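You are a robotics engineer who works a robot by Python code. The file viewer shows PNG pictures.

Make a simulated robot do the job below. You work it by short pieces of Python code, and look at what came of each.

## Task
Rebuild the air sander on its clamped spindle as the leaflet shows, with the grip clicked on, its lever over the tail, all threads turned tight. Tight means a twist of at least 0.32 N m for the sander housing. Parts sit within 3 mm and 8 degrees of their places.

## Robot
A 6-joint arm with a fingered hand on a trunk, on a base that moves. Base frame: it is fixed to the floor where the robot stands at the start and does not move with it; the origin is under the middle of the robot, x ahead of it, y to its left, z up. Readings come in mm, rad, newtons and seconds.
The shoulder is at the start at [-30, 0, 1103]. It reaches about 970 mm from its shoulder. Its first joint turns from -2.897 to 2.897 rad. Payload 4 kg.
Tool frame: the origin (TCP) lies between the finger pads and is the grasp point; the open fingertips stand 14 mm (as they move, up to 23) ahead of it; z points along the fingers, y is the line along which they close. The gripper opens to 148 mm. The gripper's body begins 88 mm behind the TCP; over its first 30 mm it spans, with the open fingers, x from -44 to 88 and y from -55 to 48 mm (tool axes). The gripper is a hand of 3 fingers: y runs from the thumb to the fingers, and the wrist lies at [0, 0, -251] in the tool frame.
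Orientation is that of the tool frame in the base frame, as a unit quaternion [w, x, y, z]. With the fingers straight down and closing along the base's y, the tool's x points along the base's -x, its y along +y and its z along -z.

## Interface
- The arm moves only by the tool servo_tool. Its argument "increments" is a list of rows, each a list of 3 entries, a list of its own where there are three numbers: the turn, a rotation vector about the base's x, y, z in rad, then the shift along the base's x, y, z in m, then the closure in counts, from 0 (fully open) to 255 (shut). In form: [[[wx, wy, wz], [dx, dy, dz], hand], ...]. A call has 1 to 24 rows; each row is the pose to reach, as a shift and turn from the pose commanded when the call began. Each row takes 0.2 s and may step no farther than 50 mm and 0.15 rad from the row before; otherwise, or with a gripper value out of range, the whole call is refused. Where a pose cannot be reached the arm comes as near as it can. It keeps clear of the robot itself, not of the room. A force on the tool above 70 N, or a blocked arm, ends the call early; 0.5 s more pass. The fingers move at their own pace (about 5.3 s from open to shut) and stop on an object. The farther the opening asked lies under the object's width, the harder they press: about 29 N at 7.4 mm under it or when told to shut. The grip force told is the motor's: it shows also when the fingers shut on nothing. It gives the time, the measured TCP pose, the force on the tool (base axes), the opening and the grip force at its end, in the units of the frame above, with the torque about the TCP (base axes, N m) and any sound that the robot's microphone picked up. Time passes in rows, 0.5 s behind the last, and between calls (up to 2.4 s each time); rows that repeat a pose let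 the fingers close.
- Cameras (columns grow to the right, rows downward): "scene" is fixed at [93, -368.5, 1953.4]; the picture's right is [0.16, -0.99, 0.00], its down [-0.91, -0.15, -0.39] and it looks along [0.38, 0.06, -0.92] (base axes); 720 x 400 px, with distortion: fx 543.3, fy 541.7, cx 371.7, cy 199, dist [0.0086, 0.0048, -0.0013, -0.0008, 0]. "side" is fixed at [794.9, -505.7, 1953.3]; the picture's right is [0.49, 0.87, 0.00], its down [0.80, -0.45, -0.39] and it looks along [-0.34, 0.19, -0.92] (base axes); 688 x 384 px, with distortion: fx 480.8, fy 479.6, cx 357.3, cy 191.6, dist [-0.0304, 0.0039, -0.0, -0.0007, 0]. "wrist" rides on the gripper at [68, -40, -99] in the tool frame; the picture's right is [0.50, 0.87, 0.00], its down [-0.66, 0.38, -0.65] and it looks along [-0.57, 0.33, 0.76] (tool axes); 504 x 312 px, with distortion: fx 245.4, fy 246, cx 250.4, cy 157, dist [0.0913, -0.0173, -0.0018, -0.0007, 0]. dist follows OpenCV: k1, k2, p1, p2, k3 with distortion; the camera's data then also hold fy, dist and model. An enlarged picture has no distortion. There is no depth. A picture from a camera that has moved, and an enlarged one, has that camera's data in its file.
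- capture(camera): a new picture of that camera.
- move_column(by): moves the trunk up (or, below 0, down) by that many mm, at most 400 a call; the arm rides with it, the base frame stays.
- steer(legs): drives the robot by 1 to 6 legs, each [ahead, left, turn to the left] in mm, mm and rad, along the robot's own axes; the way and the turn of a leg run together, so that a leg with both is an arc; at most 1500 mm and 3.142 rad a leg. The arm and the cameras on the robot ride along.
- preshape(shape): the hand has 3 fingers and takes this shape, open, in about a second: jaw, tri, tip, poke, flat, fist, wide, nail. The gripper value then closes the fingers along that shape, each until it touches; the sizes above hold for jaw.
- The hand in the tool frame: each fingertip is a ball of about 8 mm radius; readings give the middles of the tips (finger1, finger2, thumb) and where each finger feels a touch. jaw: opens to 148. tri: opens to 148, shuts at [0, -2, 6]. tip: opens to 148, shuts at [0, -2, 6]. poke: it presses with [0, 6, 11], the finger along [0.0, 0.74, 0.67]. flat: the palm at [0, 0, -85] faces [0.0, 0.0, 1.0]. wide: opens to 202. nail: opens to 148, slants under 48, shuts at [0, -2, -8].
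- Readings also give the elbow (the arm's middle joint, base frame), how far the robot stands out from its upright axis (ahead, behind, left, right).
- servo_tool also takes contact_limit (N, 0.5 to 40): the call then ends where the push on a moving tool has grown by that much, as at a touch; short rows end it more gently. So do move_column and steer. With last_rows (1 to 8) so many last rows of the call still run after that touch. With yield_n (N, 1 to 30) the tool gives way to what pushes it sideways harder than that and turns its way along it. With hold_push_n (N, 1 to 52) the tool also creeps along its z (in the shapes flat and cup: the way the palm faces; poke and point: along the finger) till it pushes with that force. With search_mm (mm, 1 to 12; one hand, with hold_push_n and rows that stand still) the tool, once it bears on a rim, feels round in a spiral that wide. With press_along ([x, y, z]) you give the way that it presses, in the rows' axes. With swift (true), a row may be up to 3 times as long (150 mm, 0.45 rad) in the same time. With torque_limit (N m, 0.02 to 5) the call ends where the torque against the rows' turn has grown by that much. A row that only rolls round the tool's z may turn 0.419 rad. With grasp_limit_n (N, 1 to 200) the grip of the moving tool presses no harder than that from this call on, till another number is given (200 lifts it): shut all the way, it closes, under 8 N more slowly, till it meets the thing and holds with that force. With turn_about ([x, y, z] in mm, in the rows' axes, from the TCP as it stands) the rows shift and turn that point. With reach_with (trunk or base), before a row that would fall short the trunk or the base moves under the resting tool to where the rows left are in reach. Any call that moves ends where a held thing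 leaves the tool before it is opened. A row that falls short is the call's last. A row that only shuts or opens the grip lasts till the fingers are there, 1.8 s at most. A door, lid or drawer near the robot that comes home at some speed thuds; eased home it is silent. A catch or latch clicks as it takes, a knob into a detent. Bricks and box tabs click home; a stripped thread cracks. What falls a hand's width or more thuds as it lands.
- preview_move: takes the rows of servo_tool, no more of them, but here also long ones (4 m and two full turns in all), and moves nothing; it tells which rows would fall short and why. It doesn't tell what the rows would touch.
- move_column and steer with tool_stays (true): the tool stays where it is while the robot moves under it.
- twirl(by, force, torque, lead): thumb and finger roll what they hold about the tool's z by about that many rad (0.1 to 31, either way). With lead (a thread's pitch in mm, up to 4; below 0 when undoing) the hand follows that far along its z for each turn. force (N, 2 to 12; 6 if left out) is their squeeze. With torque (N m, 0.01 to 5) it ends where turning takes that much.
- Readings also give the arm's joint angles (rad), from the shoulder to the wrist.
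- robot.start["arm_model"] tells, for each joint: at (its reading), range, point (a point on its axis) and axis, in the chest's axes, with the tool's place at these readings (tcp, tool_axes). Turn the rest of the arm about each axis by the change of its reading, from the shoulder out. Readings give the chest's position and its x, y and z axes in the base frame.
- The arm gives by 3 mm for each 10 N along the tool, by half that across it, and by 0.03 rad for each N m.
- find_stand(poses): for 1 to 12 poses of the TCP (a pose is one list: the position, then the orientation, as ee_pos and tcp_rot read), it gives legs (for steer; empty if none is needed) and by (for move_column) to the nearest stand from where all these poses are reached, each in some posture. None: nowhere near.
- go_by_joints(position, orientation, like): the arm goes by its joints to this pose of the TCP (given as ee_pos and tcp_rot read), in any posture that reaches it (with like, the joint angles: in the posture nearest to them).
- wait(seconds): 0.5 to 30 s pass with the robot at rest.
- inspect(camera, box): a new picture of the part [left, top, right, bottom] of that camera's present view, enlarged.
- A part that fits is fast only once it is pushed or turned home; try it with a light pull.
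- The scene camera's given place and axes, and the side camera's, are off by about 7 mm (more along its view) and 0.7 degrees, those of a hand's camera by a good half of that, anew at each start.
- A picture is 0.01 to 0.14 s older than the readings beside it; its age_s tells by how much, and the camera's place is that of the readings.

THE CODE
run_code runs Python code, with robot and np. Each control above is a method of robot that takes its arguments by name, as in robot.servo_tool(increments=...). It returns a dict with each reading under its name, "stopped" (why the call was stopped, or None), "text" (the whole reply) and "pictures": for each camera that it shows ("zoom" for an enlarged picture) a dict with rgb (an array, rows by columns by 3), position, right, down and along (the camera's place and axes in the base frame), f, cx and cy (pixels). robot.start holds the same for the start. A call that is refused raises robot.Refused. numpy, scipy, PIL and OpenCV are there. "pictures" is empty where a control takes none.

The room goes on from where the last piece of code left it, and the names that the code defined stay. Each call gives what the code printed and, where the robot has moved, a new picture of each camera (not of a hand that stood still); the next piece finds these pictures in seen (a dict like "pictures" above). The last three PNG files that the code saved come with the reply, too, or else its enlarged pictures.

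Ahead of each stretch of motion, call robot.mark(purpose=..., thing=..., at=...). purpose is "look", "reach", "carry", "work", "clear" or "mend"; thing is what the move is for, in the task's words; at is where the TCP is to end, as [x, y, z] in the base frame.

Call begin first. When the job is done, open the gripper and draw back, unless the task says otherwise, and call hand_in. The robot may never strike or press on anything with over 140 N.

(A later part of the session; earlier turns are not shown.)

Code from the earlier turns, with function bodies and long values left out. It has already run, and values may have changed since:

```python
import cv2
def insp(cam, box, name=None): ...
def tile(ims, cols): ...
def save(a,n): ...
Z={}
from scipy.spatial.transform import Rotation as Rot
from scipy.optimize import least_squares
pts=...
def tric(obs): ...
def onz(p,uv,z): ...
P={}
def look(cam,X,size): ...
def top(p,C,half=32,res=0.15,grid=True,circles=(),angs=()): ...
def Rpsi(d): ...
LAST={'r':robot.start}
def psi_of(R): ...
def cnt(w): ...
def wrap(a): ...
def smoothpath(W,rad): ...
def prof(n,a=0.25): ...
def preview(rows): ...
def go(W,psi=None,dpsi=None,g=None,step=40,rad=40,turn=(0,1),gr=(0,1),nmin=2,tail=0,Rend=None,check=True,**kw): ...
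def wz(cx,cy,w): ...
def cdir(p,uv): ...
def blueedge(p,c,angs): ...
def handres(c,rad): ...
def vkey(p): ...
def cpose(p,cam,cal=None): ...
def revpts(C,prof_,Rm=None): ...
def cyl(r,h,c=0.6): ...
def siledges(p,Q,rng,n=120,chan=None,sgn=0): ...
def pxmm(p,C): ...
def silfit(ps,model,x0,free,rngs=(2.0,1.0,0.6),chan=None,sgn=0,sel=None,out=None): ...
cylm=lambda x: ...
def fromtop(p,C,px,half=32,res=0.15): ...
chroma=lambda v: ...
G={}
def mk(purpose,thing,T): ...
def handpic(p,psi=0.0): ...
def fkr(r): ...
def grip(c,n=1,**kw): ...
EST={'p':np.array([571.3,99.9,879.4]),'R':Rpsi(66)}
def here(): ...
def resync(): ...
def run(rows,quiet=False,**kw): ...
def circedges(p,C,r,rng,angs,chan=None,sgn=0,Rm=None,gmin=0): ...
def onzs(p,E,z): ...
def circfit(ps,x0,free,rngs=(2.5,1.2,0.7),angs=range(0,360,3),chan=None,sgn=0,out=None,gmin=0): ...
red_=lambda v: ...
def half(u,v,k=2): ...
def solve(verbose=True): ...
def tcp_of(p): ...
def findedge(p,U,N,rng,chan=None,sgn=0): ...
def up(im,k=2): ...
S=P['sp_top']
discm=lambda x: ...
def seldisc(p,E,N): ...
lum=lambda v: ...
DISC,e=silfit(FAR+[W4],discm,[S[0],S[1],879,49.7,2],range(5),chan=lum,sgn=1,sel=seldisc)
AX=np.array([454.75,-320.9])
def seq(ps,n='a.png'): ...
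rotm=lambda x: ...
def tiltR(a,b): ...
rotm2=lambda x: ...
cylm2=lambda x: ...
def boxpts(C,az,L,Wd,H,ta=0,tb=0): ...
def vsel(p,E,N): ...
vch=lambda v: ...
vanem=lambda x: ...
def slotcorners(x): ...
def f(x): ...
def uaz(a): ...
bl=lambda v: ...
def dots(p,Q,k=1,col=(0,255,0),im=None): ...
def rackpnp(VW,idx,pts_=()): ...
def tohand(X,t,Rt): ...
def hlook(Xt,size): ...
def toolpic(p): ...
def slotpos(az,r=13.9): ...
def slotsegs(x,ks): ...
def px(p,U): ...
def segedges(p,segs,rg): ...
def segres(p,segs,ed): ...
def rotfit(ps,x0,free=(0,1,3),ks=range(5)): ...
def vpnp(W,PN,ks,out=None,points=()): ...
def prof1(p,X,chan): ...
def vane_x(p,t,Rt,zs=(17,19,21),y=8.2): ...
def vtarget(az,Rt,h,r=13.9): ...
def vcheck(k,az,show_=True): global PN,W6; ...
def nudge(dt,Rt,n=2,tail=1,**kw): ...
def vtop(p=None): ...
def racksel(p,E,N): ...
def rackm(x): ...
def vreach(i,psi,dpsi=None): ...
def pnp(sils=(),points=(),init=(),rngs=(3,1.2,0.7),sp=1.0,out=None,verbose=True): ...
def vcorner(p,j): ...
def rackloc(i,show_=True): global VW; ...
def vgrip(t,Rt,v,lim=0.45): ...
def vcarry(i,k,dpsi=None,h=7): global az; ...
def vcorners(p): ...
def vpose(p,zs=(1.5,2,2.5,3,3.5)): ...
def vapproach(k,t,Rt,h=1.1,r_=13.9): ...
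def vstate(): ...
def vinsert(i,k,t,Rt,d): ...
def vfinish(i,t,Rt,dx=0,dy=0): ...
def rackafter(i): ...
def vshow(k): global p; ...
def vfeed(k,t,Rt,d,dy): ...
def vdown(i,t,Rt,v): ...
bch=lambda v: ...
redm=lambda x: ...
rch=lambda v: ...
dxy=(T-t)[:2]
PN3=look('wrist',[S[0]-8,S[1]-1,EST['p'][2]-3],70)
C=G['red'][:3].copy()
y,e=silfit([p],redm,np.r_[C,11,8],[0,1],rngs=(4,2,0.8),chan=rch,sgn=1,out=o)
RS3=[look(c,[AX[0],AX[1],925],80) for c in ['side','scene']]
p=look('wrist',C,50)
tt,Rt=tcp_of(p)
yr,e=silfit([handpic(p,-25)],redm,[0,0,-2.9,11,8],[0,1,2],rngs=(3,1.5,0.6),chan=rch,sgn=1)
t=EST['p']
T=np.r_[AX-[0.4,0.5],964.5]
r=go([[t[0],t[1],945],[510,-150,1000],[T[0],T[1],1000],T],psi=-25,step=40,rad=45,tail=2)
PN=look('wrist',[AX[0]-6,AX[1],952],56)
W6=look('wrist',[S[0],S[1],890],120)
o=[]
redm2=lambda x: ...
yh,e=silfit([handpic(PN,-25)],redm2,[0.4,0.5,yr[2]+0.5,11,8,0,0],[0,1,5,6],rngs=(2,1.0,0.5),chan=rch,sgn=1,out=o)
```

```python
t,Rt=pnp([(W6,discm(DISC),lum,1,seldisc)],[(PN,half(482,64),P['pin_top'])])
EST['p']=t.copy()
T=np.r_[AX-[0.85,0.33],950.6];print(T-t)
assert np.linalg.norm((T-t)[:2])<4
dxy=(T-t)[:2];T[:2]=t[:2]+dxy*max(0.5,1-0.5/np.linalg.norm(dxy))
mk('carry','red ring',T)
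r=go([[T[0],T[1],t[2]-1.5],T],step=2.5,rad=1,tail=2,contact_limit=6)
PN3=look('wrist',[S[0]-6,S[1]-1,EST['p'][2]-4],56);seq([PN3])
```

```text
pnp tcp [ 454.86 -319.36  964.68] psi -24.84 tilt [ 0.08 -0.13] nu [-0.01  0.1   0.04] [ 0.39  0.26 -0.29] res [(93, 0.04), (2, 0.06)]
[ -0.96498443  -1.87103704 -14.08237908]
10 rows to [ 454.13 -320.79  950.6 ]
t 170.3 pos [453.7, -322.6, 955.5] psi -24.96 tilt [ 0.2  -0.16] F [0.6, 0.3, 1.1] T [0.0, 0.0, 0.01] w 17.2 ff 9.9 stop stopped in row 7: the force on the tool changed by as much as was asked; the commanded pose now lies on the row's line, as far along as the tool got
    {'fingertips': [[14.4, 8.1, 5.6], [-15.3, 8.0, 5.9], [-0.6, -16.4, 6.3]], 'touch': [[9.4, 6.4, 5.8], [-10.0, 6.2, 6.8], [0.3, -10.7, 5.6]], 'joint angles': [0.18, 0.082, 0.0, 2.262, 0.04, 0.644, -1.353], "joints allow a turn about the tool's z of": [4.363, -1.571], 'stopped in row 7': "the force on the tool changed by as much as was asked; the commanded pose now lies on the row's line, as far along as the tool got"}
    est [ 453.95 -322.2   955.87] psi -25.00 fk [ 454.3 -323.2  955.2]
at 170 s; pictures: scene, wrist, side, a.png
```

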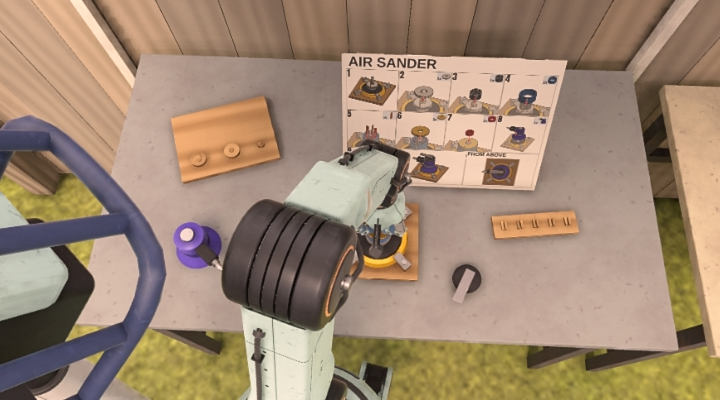

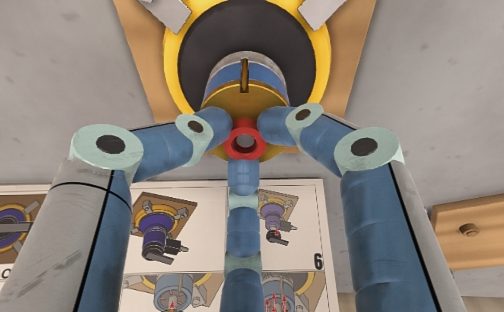

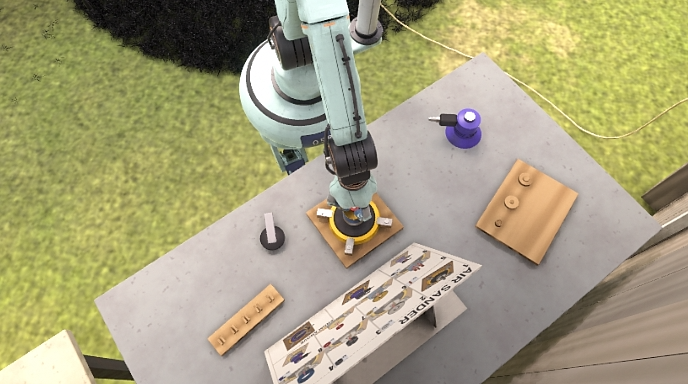

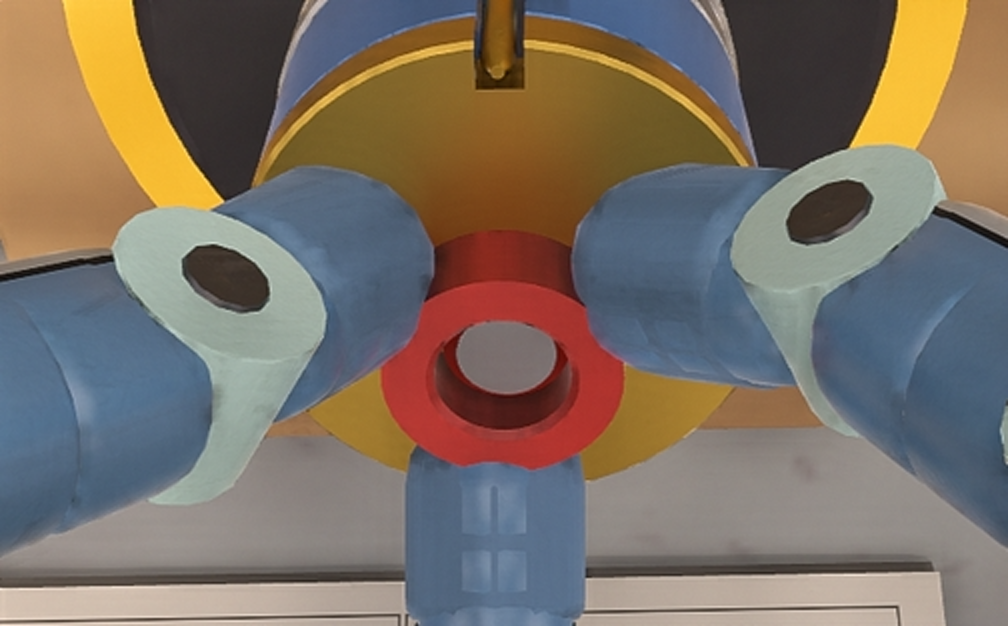

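```python
W6=look('wrist',[S[0],S[1],890],120)
t,Rt=pnp([(W6,discm(DISC),lum,1,seldisc)],[(PN3,half(498,72),P['pin_top'])])
y,e=silfit([PN3],redm2,np.r_[t+[0.9,0.5,-2.7],11,8,0,0],[0,1,2,5,6],rngs=(2,1.0,0.5),chan=rch,sgn=1);print(y.round(2),e)
EST['p']=t.copy()
T=np.r_[t[:2]+[0.1,0.15],952.0]
r=go(T,step=1.2,tail=3,contact_limit=10,check=False)
PN3=look('wrist',[S[0]-6,S[1]-1,EST['p'][2]-4],56);seq([PN3])
```

```text
pnp tcp [ 454.14 -321.59  955.7 ] psi -24.80 tilt [ 0.21 -0.18] nu [-0.01  0.05  0.02] [ 0.07 -0.41  0.39] res [(89, 0.03), (2, 0.04)]
[ 4.5512e+02 -3.2118e+02  9.5325e+02  1.1000e+01  8.0000e+00 -1.1100e+00
 -1.0000e-02] 0.02604991078521145
8 rows to [ 454.24 -321.44  952.  ]
t 172.0 pos [453.8, -321.3, 954.1] psi -24.96 tilt [ 0.17 -0.27] F [-0.3, -0.5, 9.0] T [-0.03, 0.01, 0.0] w 19.2 ff 10.2 stop None
    {'mean force': [-0.33, 0.05, 8.56], 'fingertips': [[14.2, 7.7, 5.2], [-14.4, 7.8, 5.2], [0.9, -16.9, 5.3]], 'touch': [[9.4, 6.6, 5.4], [-10.7, 7.4, 7.4], [-0.2, -11.9, 7.6]], 'joint angles': [0.178, 0.086, 0.0, 2.262, 0.037, 0.642, -1.349], "joints allow a turn about the tool's z of": [4.363, -1.571]}
    est [ 454.24 -321.44  952.  ] psi -25.00 fk [ 454.  -322.8  953.8]
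at 172 s; pictures: scene, wrist, side, a.png
```

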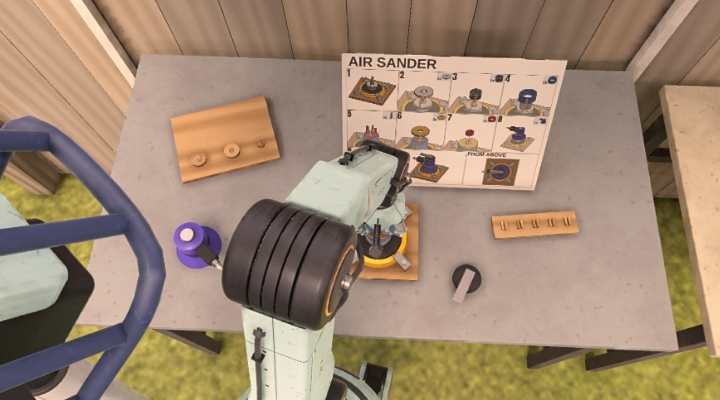

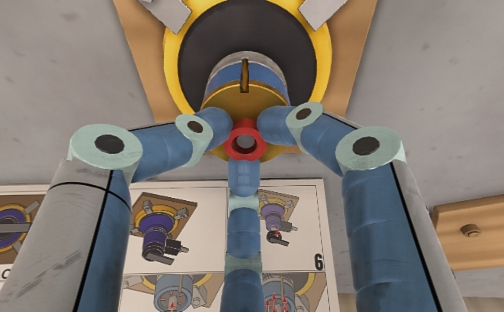

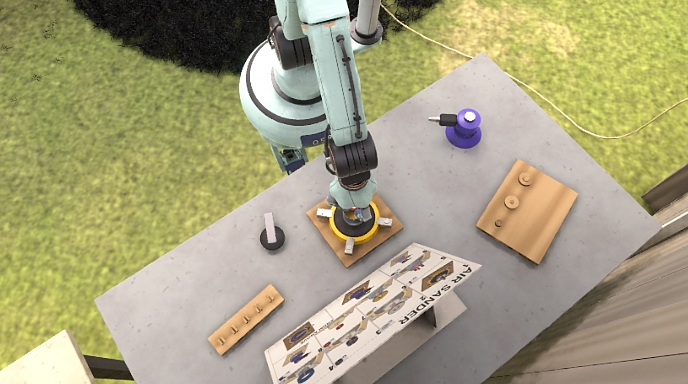

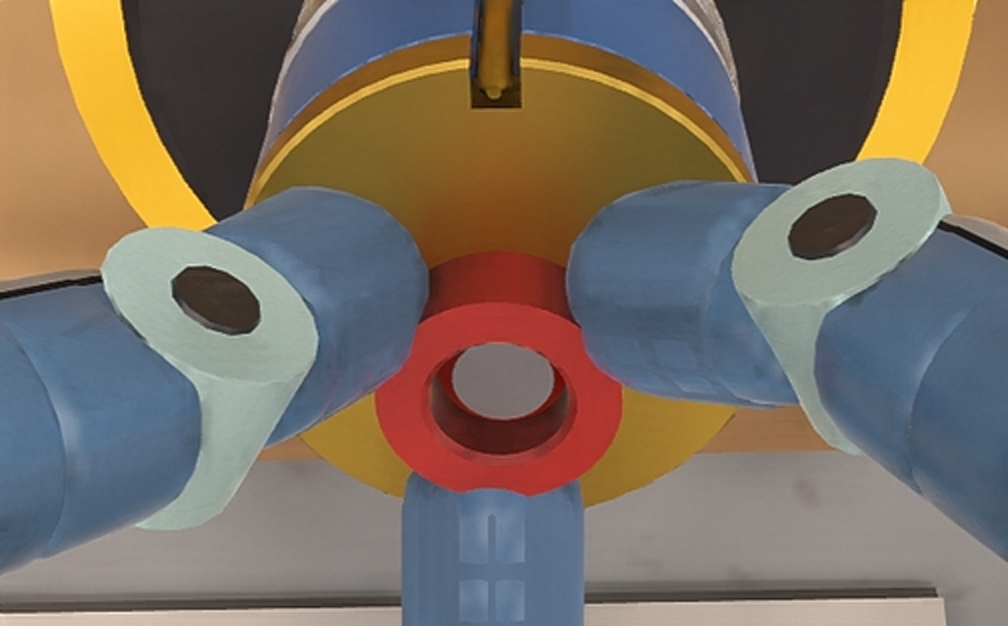

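```python
y,e=silfit([PN3],redm2,np.r_[AX,953.2,11,8,0,0],[0,1,2,5,6],rngs=(2,1.0,0.5),chan=rch,sgn=1);print(y.round(2),e)
p0=EST['p'].copy();T=np.r_[AX+[-0.3,-0.2],968.5]
mk('reach','red ring (fingertips onto its top)',T)
I=Rot.identity();d=T-p0
rows=[(I,np.array([0,0,2.5]),cnt(27)),(I,np.array([0,0,3.5]),cnt(27)),(I,d*[0.5,0.5,0.55],cnt(27)),(I,d,cnt(27)),(I,d,cnt(7)),(I,d,cnt(7))]
r=run(rows,grasp_limit_n=200)
W6=look('wrist',[S[0],S[1],890],120)
t,Rt=pnp([(W6,discm(DISC),lum,1,seldisc)])
PN3=look('wrist',[S[0]-6,S[1]-1,953],56);seq([PN3])
```

```text
[ 4.5542e+02 -3.2164e+02  9.5307e+02  1.1000e+01  8.0000e+00 -1.6100e+00
 -7.0000e-02] 0.0256409069790767
t 174.8 pos [455.5, -322.4, 969.3] psi -24.96 tilt [ 0.06 -0.25] F [-0.1, -0.4, 0.5] T [0.01, 0.0, -0.03] w 6.5 ff 0.0 stop None
    {'mean force': [-0.11, -0.16, 0.25], 'fingertips': [[9.4, 5.4, 6.4], [-8.8, 5.7, 6.1], [-0.3, -11.7, 6.1]], 'joint angles': [0.176, 0.054, 0.0, 2.248, 0.037, 0.688, -1.347], "joints allow a turn about the tool's z of": [4.363, -1.571]}
    est [ 454.45 -321.1   968.5 ] psi -25.00 fk [ 454.5 -321.4  968.7]
pnp tcp [ 454.83 -320.33  969.38] psi -24.85 tilt [ 0.11 -0.22] nu [0.   0.02 0.01] [ 0.6  -0.07 -0.15] res [(94, 0.03)]
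at 175 s; pictures: scene, wrist, side, a.png
```

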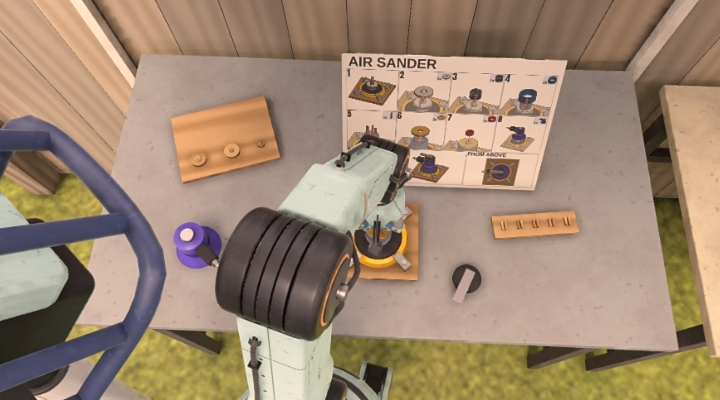

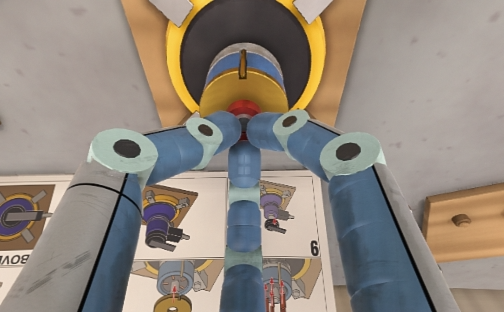

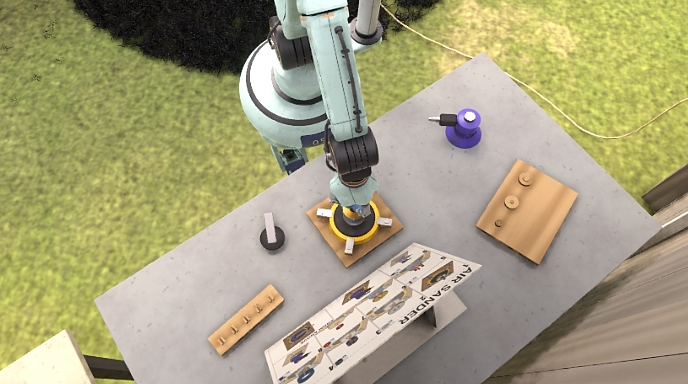

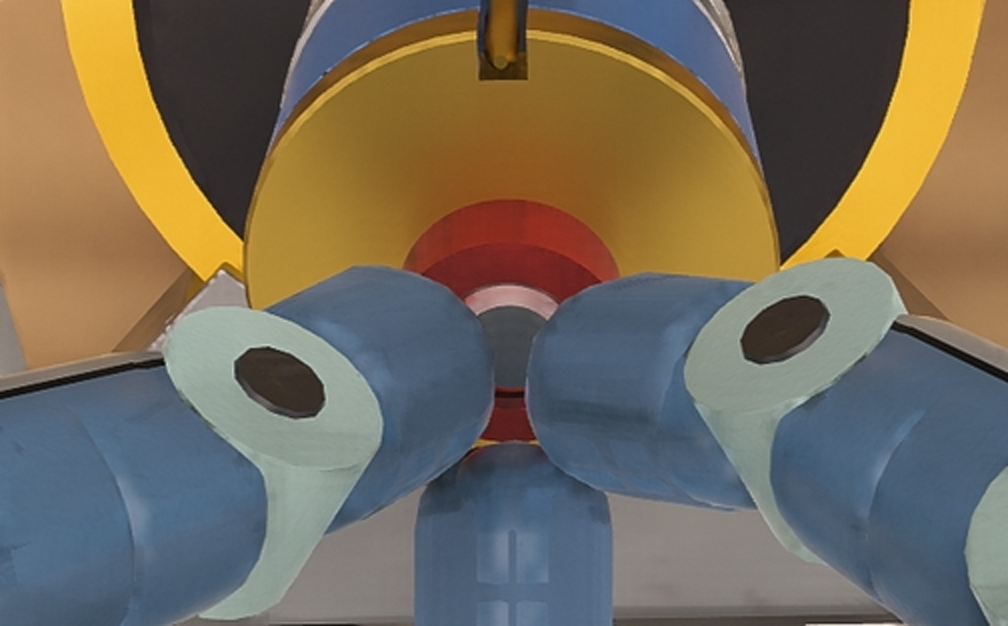

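```python
for z in (947.6,949,950.5):
    print(z,[onz(PN3,half(*uv),zz)[:2].round(1) for uv,zz in [((512,199),z-8),((512,243),z),((510,441),z)]],'expected',(AX-11*uaz(5)[:2]).round(1),(AX+11*uaz(5)[:2]).round(1))
HO=[look('side',[378.6,48.3,900],150),look('scene',[378.6,48.3,900],150)]
P['ho_top']=tric([(Z[a],uv) for a,uv in pts['ho_top']])[0];print(P['ho_top'])
print('tail tip',tric([(Z['sc_ho'],(510,346)),(Z['si_ho'],(169,149)),(Z['w0_ho'],(213,57))]))
print('tail block top outer',tric([(Z['sc_ho'],(453,291)),(Z['si_ho'],(233,145)),(Z['w0_ho'],(232,118))]))
save(tile([HO[0]['rgb'],Z['sc_ho']['rgb']],2),'a.png')
save(up(Z['w0_ho']['rgb']),'b.png')
LF=[insp('wrist',[110,180,230,254]),insp('wrist',[215,175,335,249])]
save(tile([np.rot90(q['rgb'],2) for q in LF],2),'c.png')
```

```text
947.6 [array([ 445. , -321.7]), array([ 445.1, -321.5]), array([ 467.3, -319.9])] expected [ 443.8 -321.9] [ 465.7 -319.9]
949 [array([ 444.3, -321.7]), array([ 444.3, -321.5]), array([ 466.2, -319.9])] expected [ 443.8 -321.9] [ 465.7 -319.9]
950.5 [array([ 443.5, -321.7]), array([ 443.5, -321.6]), array([ 465.1, -320. ])] expected [ 443.8 -321.9] [ 465.7 -319.9]
[378.6197583   48.34705164 932.32742176]
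tail tip (array([324.70086055, -34.10281313, 907.65401413]), array([0.25727489, 0.24776311, 0.14618033]))
tail block top outer (array([339.43433663, -13.05526258, 916.20306727]), array([1.61589842, 0.66537902, 1.10852922]))
at 175 s; pictures: a.png, b.png, c.png
```

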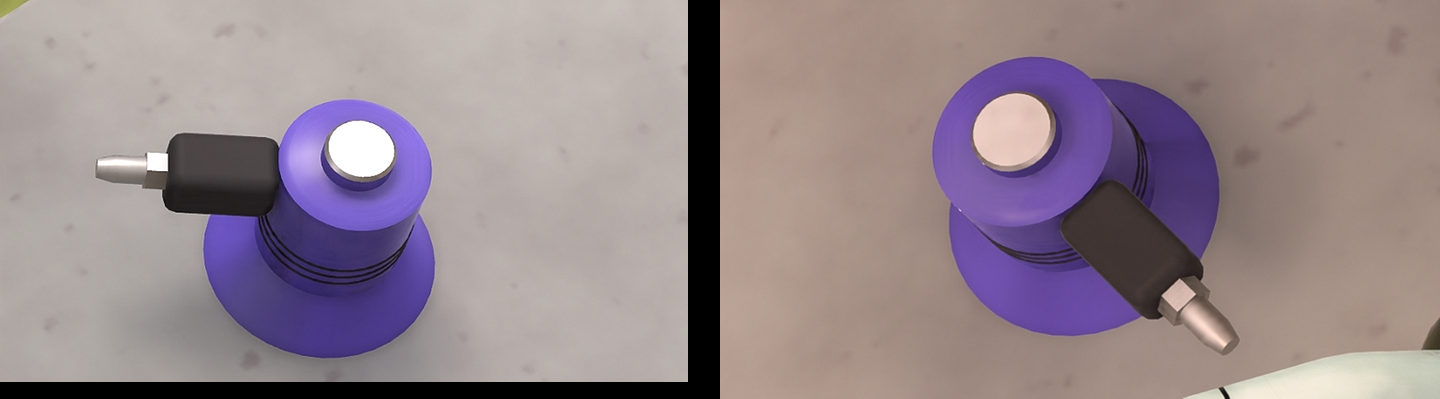

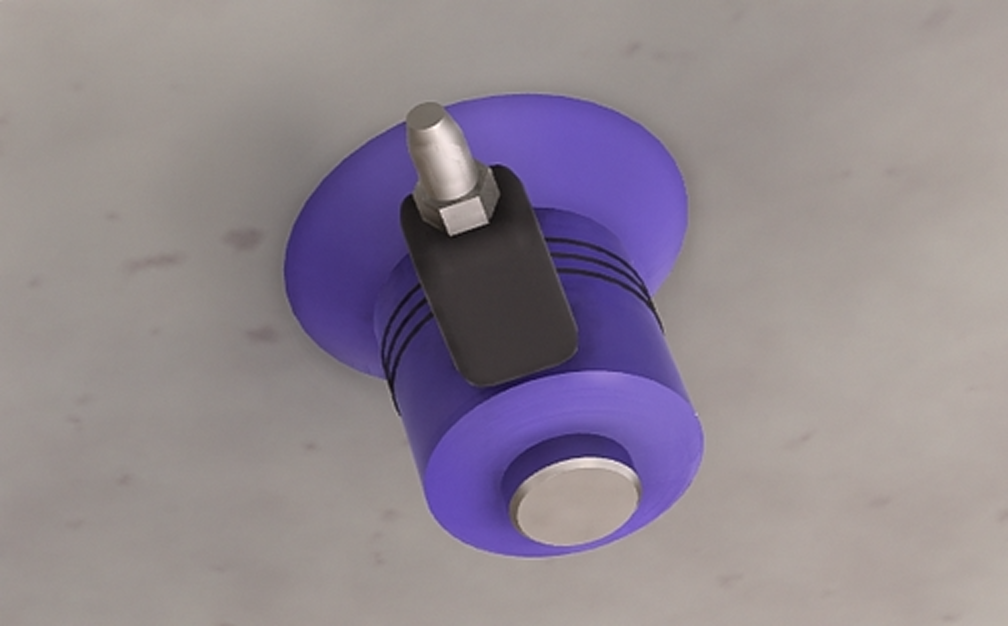

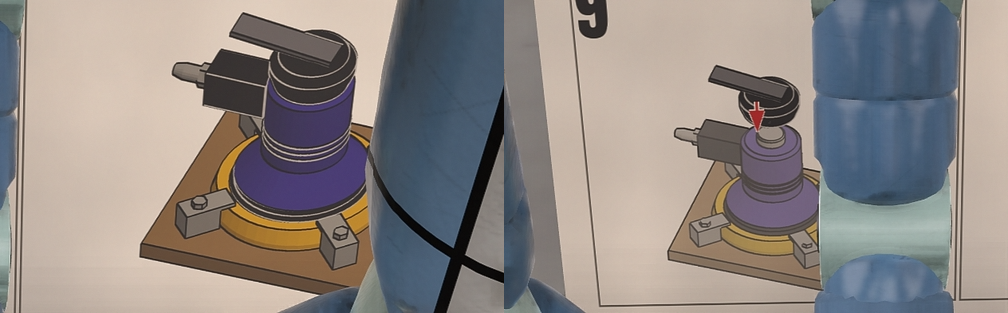

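```python
EST['p']=t.copy();T=np.r_[AX+[-0.1,0.2],955.0]
mk('work','red ring (press home)',[T[0],T[1],959])
r=go(T,step=3,tail=2,contact_limit=14,check=False)
W6=look('wrist',[S[0],S[1],890],120)
t,Rt=pnp([(W6,discm(DISC),lum,1,seldisc)])
PN3=look('wrist',[S[0]-6,S[1]-1,948],56);seq([PN3])
```

```text
9 rows to [ 454.65 -320.7   955.  ]
t 176.5 pos [455.1, -322.1, 961.7] psi -24.82 tilt [ 0.09 -0.14] F [-0.5, 0.2, 0.2] T [0.0, 0.0, 0.01] w 8.2 ff 4.9 stop stopped in row 6: the force on the tool changed by as much as was asked; the commanded pose now lies on the row's line, as far along as the tool got
    {'fingertips': [[6.7, 4.3, 3.9], [-6.3, 4.4, 4.0], [-0.2, -8.1, 3.6]], 'joint angles': [0.18, 0.07, 0.0, 2.251, 0.04, 0.67, -1.353], "joints allow a turn about the tool's z of": [4.363, -1.571], 'heard': 'snap', 'stopped in row 6': "the force on the tool changed by as much as was asked; the commanded pose now lies on the row's line, as far along as the tool got"}
    est [ 455.19 -321.78  961.69] psi -25.00 fk [ 455.1 -322.9  962.1]
pnp tcp [ 455.09 -321.58  962.81] psi -24.81 tilt [ 0.07 -0.19] nu [-0.  0.  0.] [-0.07  0.6  -0.99] res [(94, 0.03)]
at 177 s; pictures: scene, wrist, side, a.png
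```

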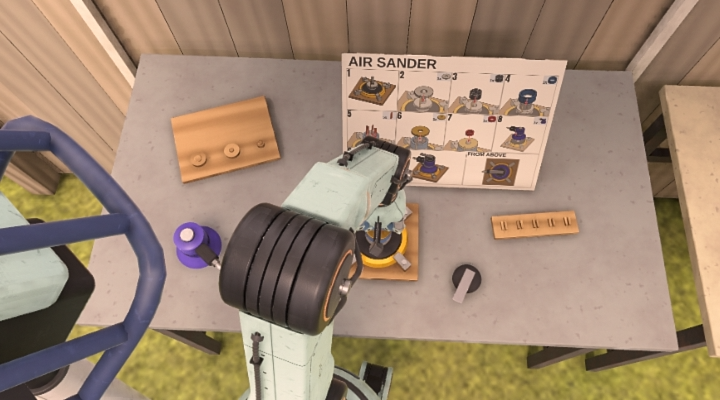

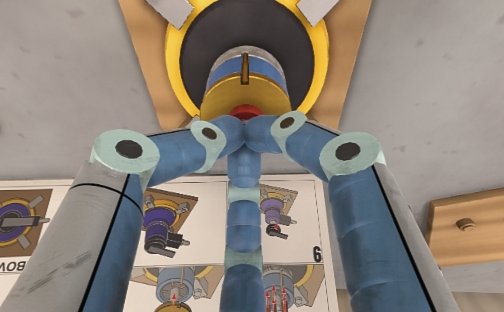

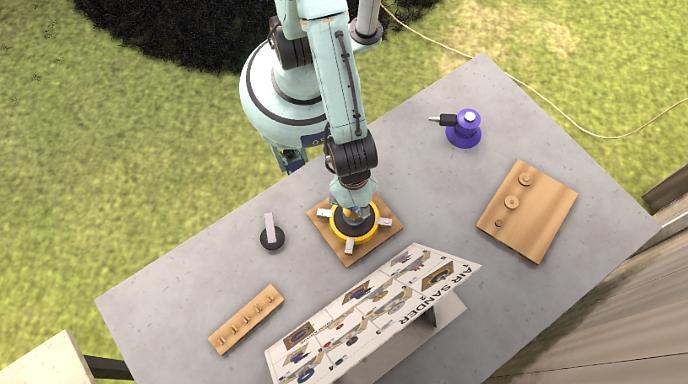

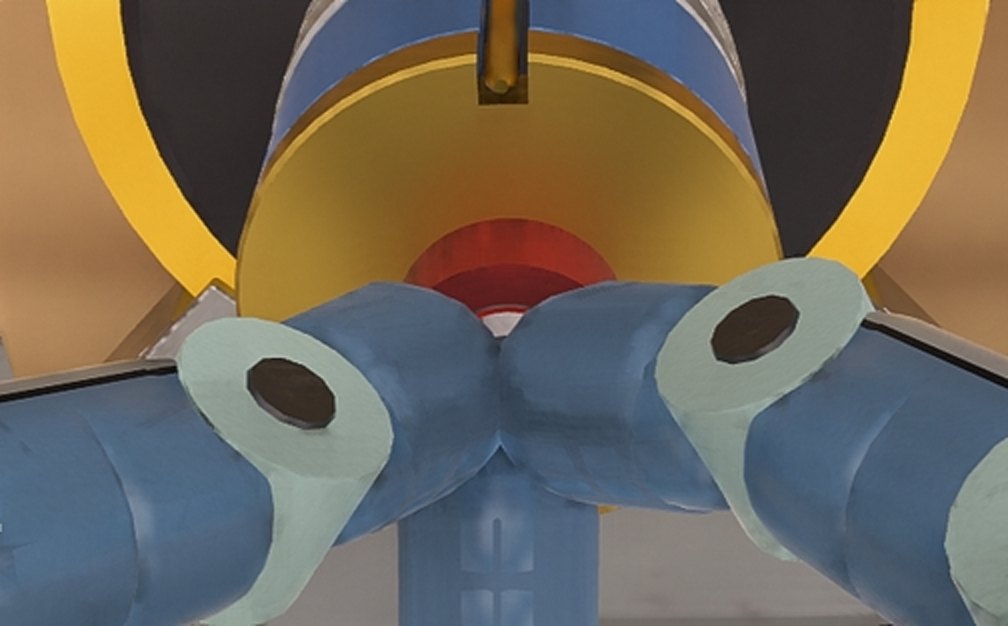

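```python
t,Rt=pnp([(W6,discm(DISC),lum,1,seldisc)],[(PN3,half(502,87),P['pin_top'])])
for z in (947.6,949,950.5):
    print(z,[onz(PN3,half(*uv),zz)[:2].round(1) for uv,zz in [((508,218),z-8),((508,263),z)]],'expected',(AX-11*uaz(5)[:2]).round(1))
print(LAST['r']['text'])
HV=[Z['sc_ho'],Z['si_ho'],Z['w0_ho']]+HO[:1]
pch=lambda v:(v[...,2]-v[...,1])/(v.sum(-1)+10)*500
def arcfit(ps,x0,angf,rngs=(3,1.5,0.8),free=(0,1,2,3),out=None):
    x=np.array(x0,float);free=list(free)
    for rg in rngs:
        ed=[]
        for p in ps:
            o=cpose(p,p['cam'])[1];a0=np.degrees(np.arctan2(o[1]-x[1],o[0]-x[0]))
            E=circedges(p,x[:3],x[3],rg,a0+np.array(angf),pch,-1,gmin=1.5);ed.append(E)
        def f(y):
            xx=x.copy();xx[free]=y
            return np.concatenate([np.linalg.norm(onzs(p,E,xx[2])[:,:2]-xx[:2],axis=1)-xx[3] for p,E in zip(ps,ed)])
        s=least_squares(f,x[free],loss='cauchy',f_scale=0.3);x[free]=s.x
    return x,np.median(np.abs(s.fun)),len(s.fun)
print('skirt',arcfit(HV,[378.6,48.3,850,48],np.arange(-100,100,4)))
print('boss',circfit(HV,[378.6,48.3,932.3,12.5],range(4),rngs=(1.0,0.6),chan=lum,sgn=-1))
print('shoulder',circfit(HV,[378.6,48.3,920,30],range(4),rngs=(2.5,1.2,0.7),chan=lambda v:v[...,2],sgn=-1))
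ims=[]
for p in HV[:3]:
    Q=revpts(np.array([378.6,48.3,0]),[(48,850),(31,872),(30,920),(12.5,932.3),(13,922)])[::3]
    ims.append(dots(p,Q))
save(tile(ims,2),'a.png')
```

```text
pnp tcp [ 455.02 -321.74  962.75] psi -24.78 tilt [ 0.11 -0.11] nu [-0.05  0.08  0.03] [-0.39  0.4  -1.  ] res [(94, 0.04), (2, 0.07)]
947.6 [array([ 444.2, -322.1]), array([ 444.2, -322. ])] expected [ 443.8 -321.9]
949 [array([ 443.5, -322.2]), array([ 443.4, -322.1])] expected [ 443.8 -321.9]
950.5 [array([ 442.7, -322.2]), array([ 442.5, -322.1])] expected [ 443.8 -321.9]
time: 176.5
ee_pos: [455.1, -322.1, 961.7]
tcp_rot: [0.001, 0.215, 0.977, -0.001]
force: [-0.5, 0.2, 0.2]
wrist_torque: [0.0, 0.0, 0.01]
grip_width: 8.2
finger_force: 4.9
shape: jaw
fingertips: [[6.7, 4.3, 3.9], [-6.3, 4.4, 4.0], [-0.2, -8.1, 3.6]]
joint angles: [0.18, 0.07, 0.0, 2.251, 0.04, 0.67, -1.353]
elbow: [215.0, -268.5, 1457.3]
joints allow a turn about the tool's z of: [4.363, -1.571]
trunk travel left (down, up): [-255.0, 62.0]
robot x, y, heading: [126.6, -257.1, -0.006]
stands out: [383.0, 291.0, 356.0, 260.0]
chest position: [67.5, -257.9, 1107.0]
chest axes: [[0.9885, -0.0076, -0.1509], [0.0076, 1.0, -0.0001], [0.1509, -0.001, 0.9885]]
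heard: snap
stopped in row 6: the force on the tool changed by as much as was asked; the commanded pose now lies on the row's line, as far along as the tool got
skirt (array([378.72019543,  48.7984177 , 849.67993721,  47.29965756]), np.float64(0.04973778640450632), 185)
boss (array([378.7797727 ,  48.69276603, 932.2231908 ,  12.60471761]), 0.06185711038011377, 457)
shoulder (array([378.73270829,  48.64076155, 921.16098445,  29.98517576]), 0.13996851973933744, 434)
at 177 s; pictures: a.png
```

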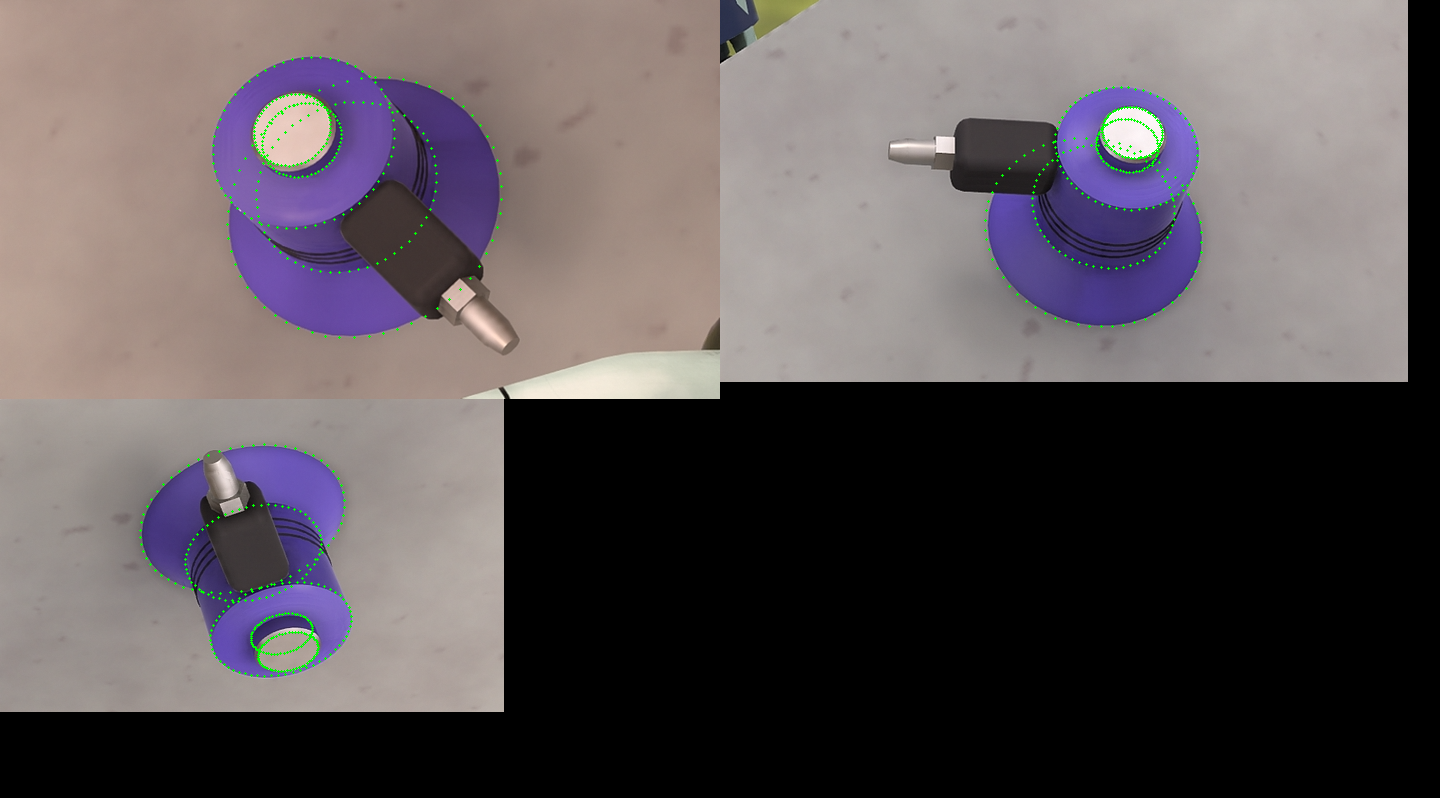

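```python
EST['p']=t.copy();HC=np.array([378.73,48.7,849.9]);T=np.r_[HC[:2],914.0]
mk('reach','sander housing',T)
r=go([[t[0],t[1],1000],[450,-130,1005],[HC[0],HC[1],985],T+[0,0,30]],psi=27,g=cnt(78),step=40,rad=35,turn=(0.1,0.9),gr=(0.1,0.75),tail=1)
RS3=[look(c,[AX[0],AX[1],935],70) for c in ['side','scene']];o=[]
y,e=silfit(RS3,redm,np.r_[AX,947.6,11,8],[0,1,2],chan=rch,sgn=1,out=o);print('red',y,e)
y,e=silfit(RS3,cylm,np.r_[AX,933.55,26.15,22],[0,1],rngs=(1.5,0.8,0.5),chan=bl,sgn=1,out=o,sel=lambda p,E,N:(lambda b:b[:,2]>b[:,0]+15)(px(p,E-3*N)));print('cyl',y,e)
save(tile(o,2),'c.png')
p=look('wrist',HC+[0,0,50],140);tt,Rt=tcp_of(p);o=[]
y,e,n=circfit([p],[HC[0],HC[1],932.2,12.6],[0,1],rngs=(2.5,1.0,0.6),chan=lum,sgn=-1,out=o);print(y[:3]-tt,e,HC+[0,0,82.3]-EST['p'])
save(up(o[0]),'a.png')
```

```text
16 rows to [378.73  48.7  944.  ]
t 180.2 pos [378.8, 48.8, 942.4] psi 27.29 tilt [0.58 0.02] F [-0.2, 0.1, -0.4] T [0.03, 0.0, 0.02] w 77.5 ff 0.1 stop None
    {'fingertips': [[40.5, 22.8, 6.3], [-39.5, 23.1, 5.8], [0.0, -47.0, 5.8]], 'joint angles': [-0.871, 0.264, 0.0, 2.101, -0.197, 0.682, -1.035], "joints allow a turn about the tool's z of": [4.014, -1.92]}
    est [378.73  48.7  944.  ] psi 27.00 fk [379.   48.4 942.9]
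red [ 454.71527446 -320.97494677  948.0970209    11.            8.        ] 0.08995437806842982
cyl [ 454.8827038  -321.11295786  933.55         26.15         22.        ] 0.05180363287100467
[ -0.69320616  -0.8143434  -10.03215103] 0.180158570496892 [ 0.00000000e+00  1.42108547e-14 -1.18000000e+01]
at 180 s; pictures: scene, wrist, side, c.png, a.png
```

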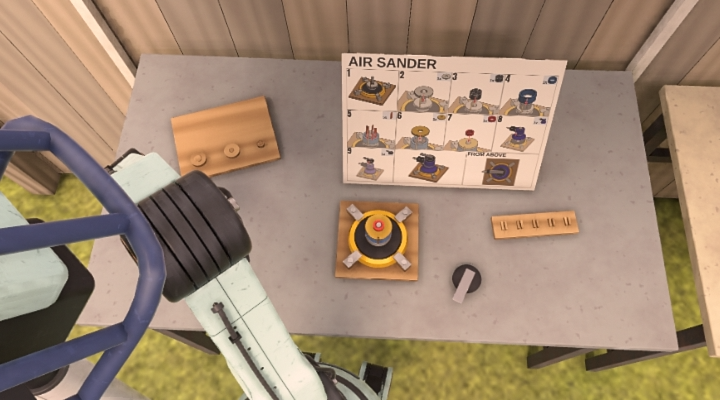

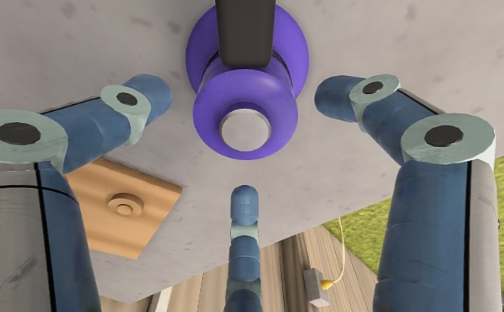

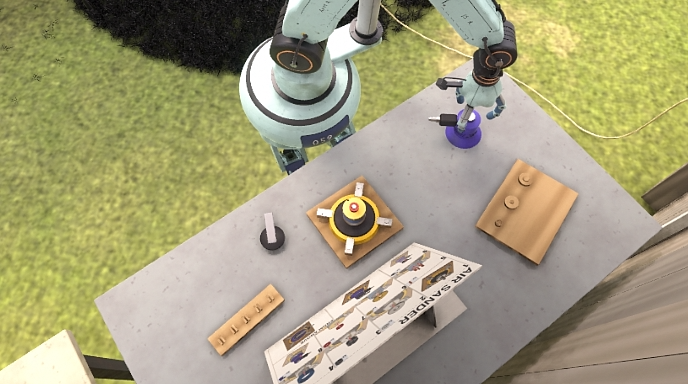

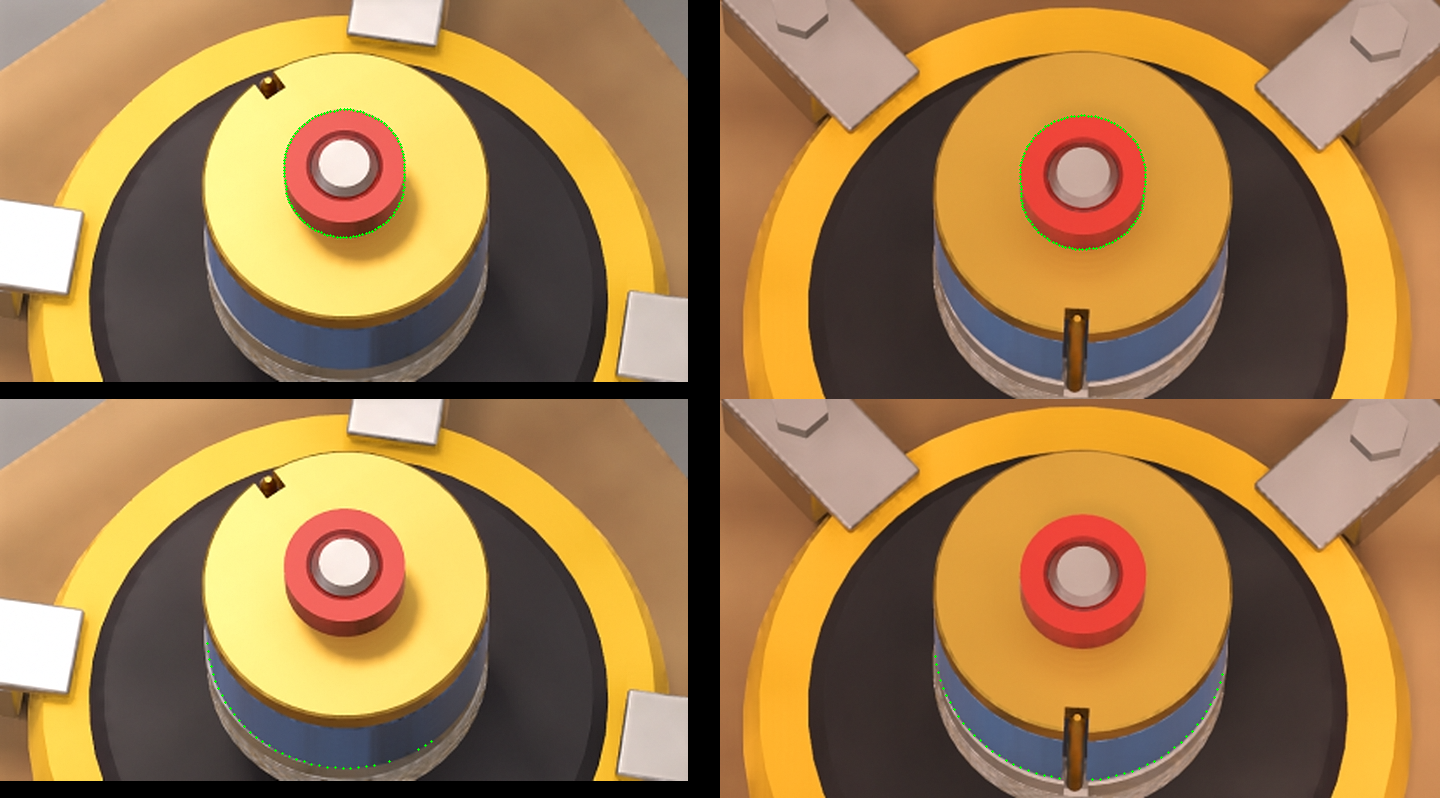

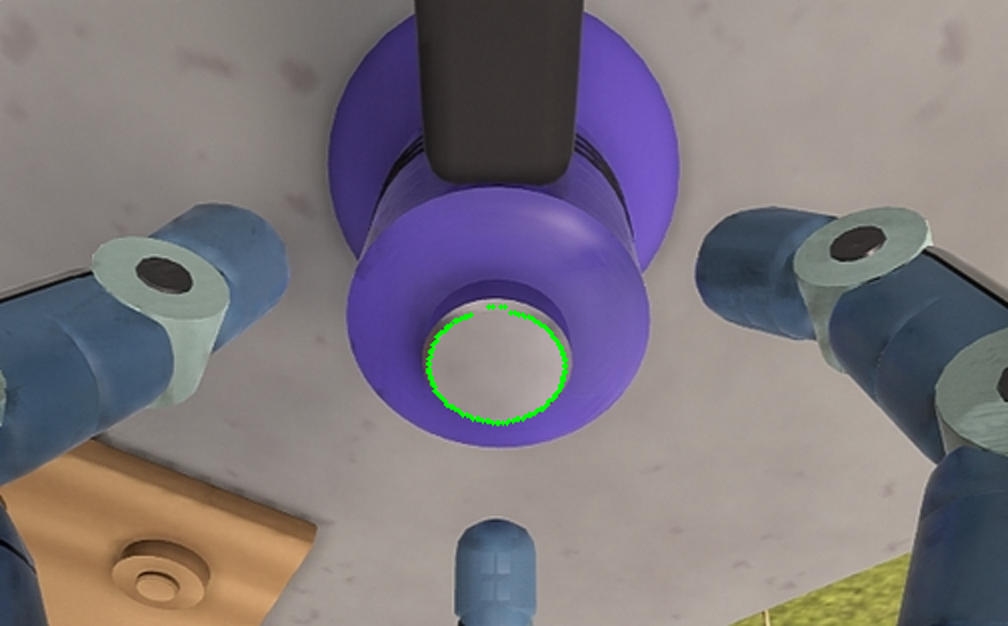

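```python
EST['p']=np.array([379.2,49.2,942.6]);T=np.r_[HC[:2],913.0]
r=go([T+[0,0,15],T],g=cnt(70),step=14,rad=5,tail=1)
def housefit(psi,x0,out=None):
    """fits skirt, shoulder and boss circles in the hand frame; x = skirt centre xyz, tilt a, b"""
    pw=hlook([0,0,25],120);h=handpic(pw,psi);x=np.array(x0,float);a0=210+psi
    cs=[(47.3,0,np.r_[np.arange(-112,-38,3),np.arange(38,112,3)],pch,-1),(30.0,71.2,np.arange(100,260,4),pch,-1),(12.6,82.3,np.arange(110,250,6),pch,1)]
    for rg in (3,1.5,0.8):
        Rm=tiltR(x[3],x[4]);ed=[circedges(h,x[:3]+Rm[:,2]*dz,r_,rg,a0+an,ch,sg,Rm=Rm,gmin=2.0) for r_,dz,an,ch,sg in cs]
        def f(y):
            Rm=tiltR(y[3],y[4]);R,o=cpose(h,'wrist');res=[]
            for (r_,dz,*_),E in zip(cs,ed):
                d=np.c_[(E[:,0]-h['cx'])/h['f'],(E[:,1]-h['cy'])/h['f'],np.ones(len(E))]@R.T@Rm;oo=(o-y[:3])@Rm
                X=oo+d*((dz-oo[2])/d[:,2])[:,None];res.append(np.linalg.norm(X[:,:2],axis=1)-r_)
            return np.concatenate(res)
        s=least_squares(f,x,loss='cauchy',f_scale=0.2);x=s.x
    im=pw['rgb'].copy()
    for E in ed:
        for e in E: cv2.circle(im,(int(round(e[0])),int(round(e[1]))),1,(0,255,0),-1)
    save(up(im),'a.png');print('housing in hand',x.round(2),np.median(np.abs(s.fun)).round(3),[len(E) for E in ed]);return x
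H0=housefit(27,[0,0,-63,0,0])
r=grip(255,2,grasp_limit_n=200)
H1=housefit(27,H0)
```

```text
4 rows to [378.73  48.7  913.  ]
t 181.3 pos [378.2, 46.2, 914.0] psi 27.29 tilt [ 0.53 -0.23] F [-0.1, -0.1, 0.6] T [0.01, 0.01, -0.01] w 70.4 ff 0.0 stop None
    {'fingertips': [[37.0, 21.4, 6.0], [-36.1, 21.3, 5.0], [0.0, -43.3, 6.8]], 'joint angles': [-0.86, 0.321, 0.0, 2.126, -0.218, 0.602, -1.019], "joints allow a turn about the tool's z of": [4.014, -1.92]}
    est [378.73  48.7  913.  ] psi 27.00 fk [378.1  45.8 913.1]
housing in hand [-1.000e-02  2.150e+00 -6.568e+01  1.320e+00  1.230e+00] 0.088 [42, 40, 24]
t 182.9 pos [379.4, 45.9, 911.7] psi 27.29 tilt [ 0.61 -0.09] F [0.5, 0.5, 0.9] T [0.03, -0.01, -0.02] w 55.2 ff 29.1 stop None
    {'mean force': [-0.13, 0.26, 0.08], 'fingertips': [[30.1, 17.0, 4.8], [-30.8, 17.5, 5.2], [0.3, -32.7, 5.0]], 'touch': [[25.8, 15.5, 5.5], [-26.9, 16.6, 4.4], [-0.7, -28.2, 4.8]], 'joint angles': [-0.86, 0.321, 0.0, 2.126, -0.218, 0.6, -1.019], "joints allow a turn about the tool's z of": [4.014, -1.92]}
housing in hand [ -0.15   2.46 -65.     1.34   1.42] 0.067 [35, 40, 24]
at 183 s; pictures: scene, wrist, side, a.png
```

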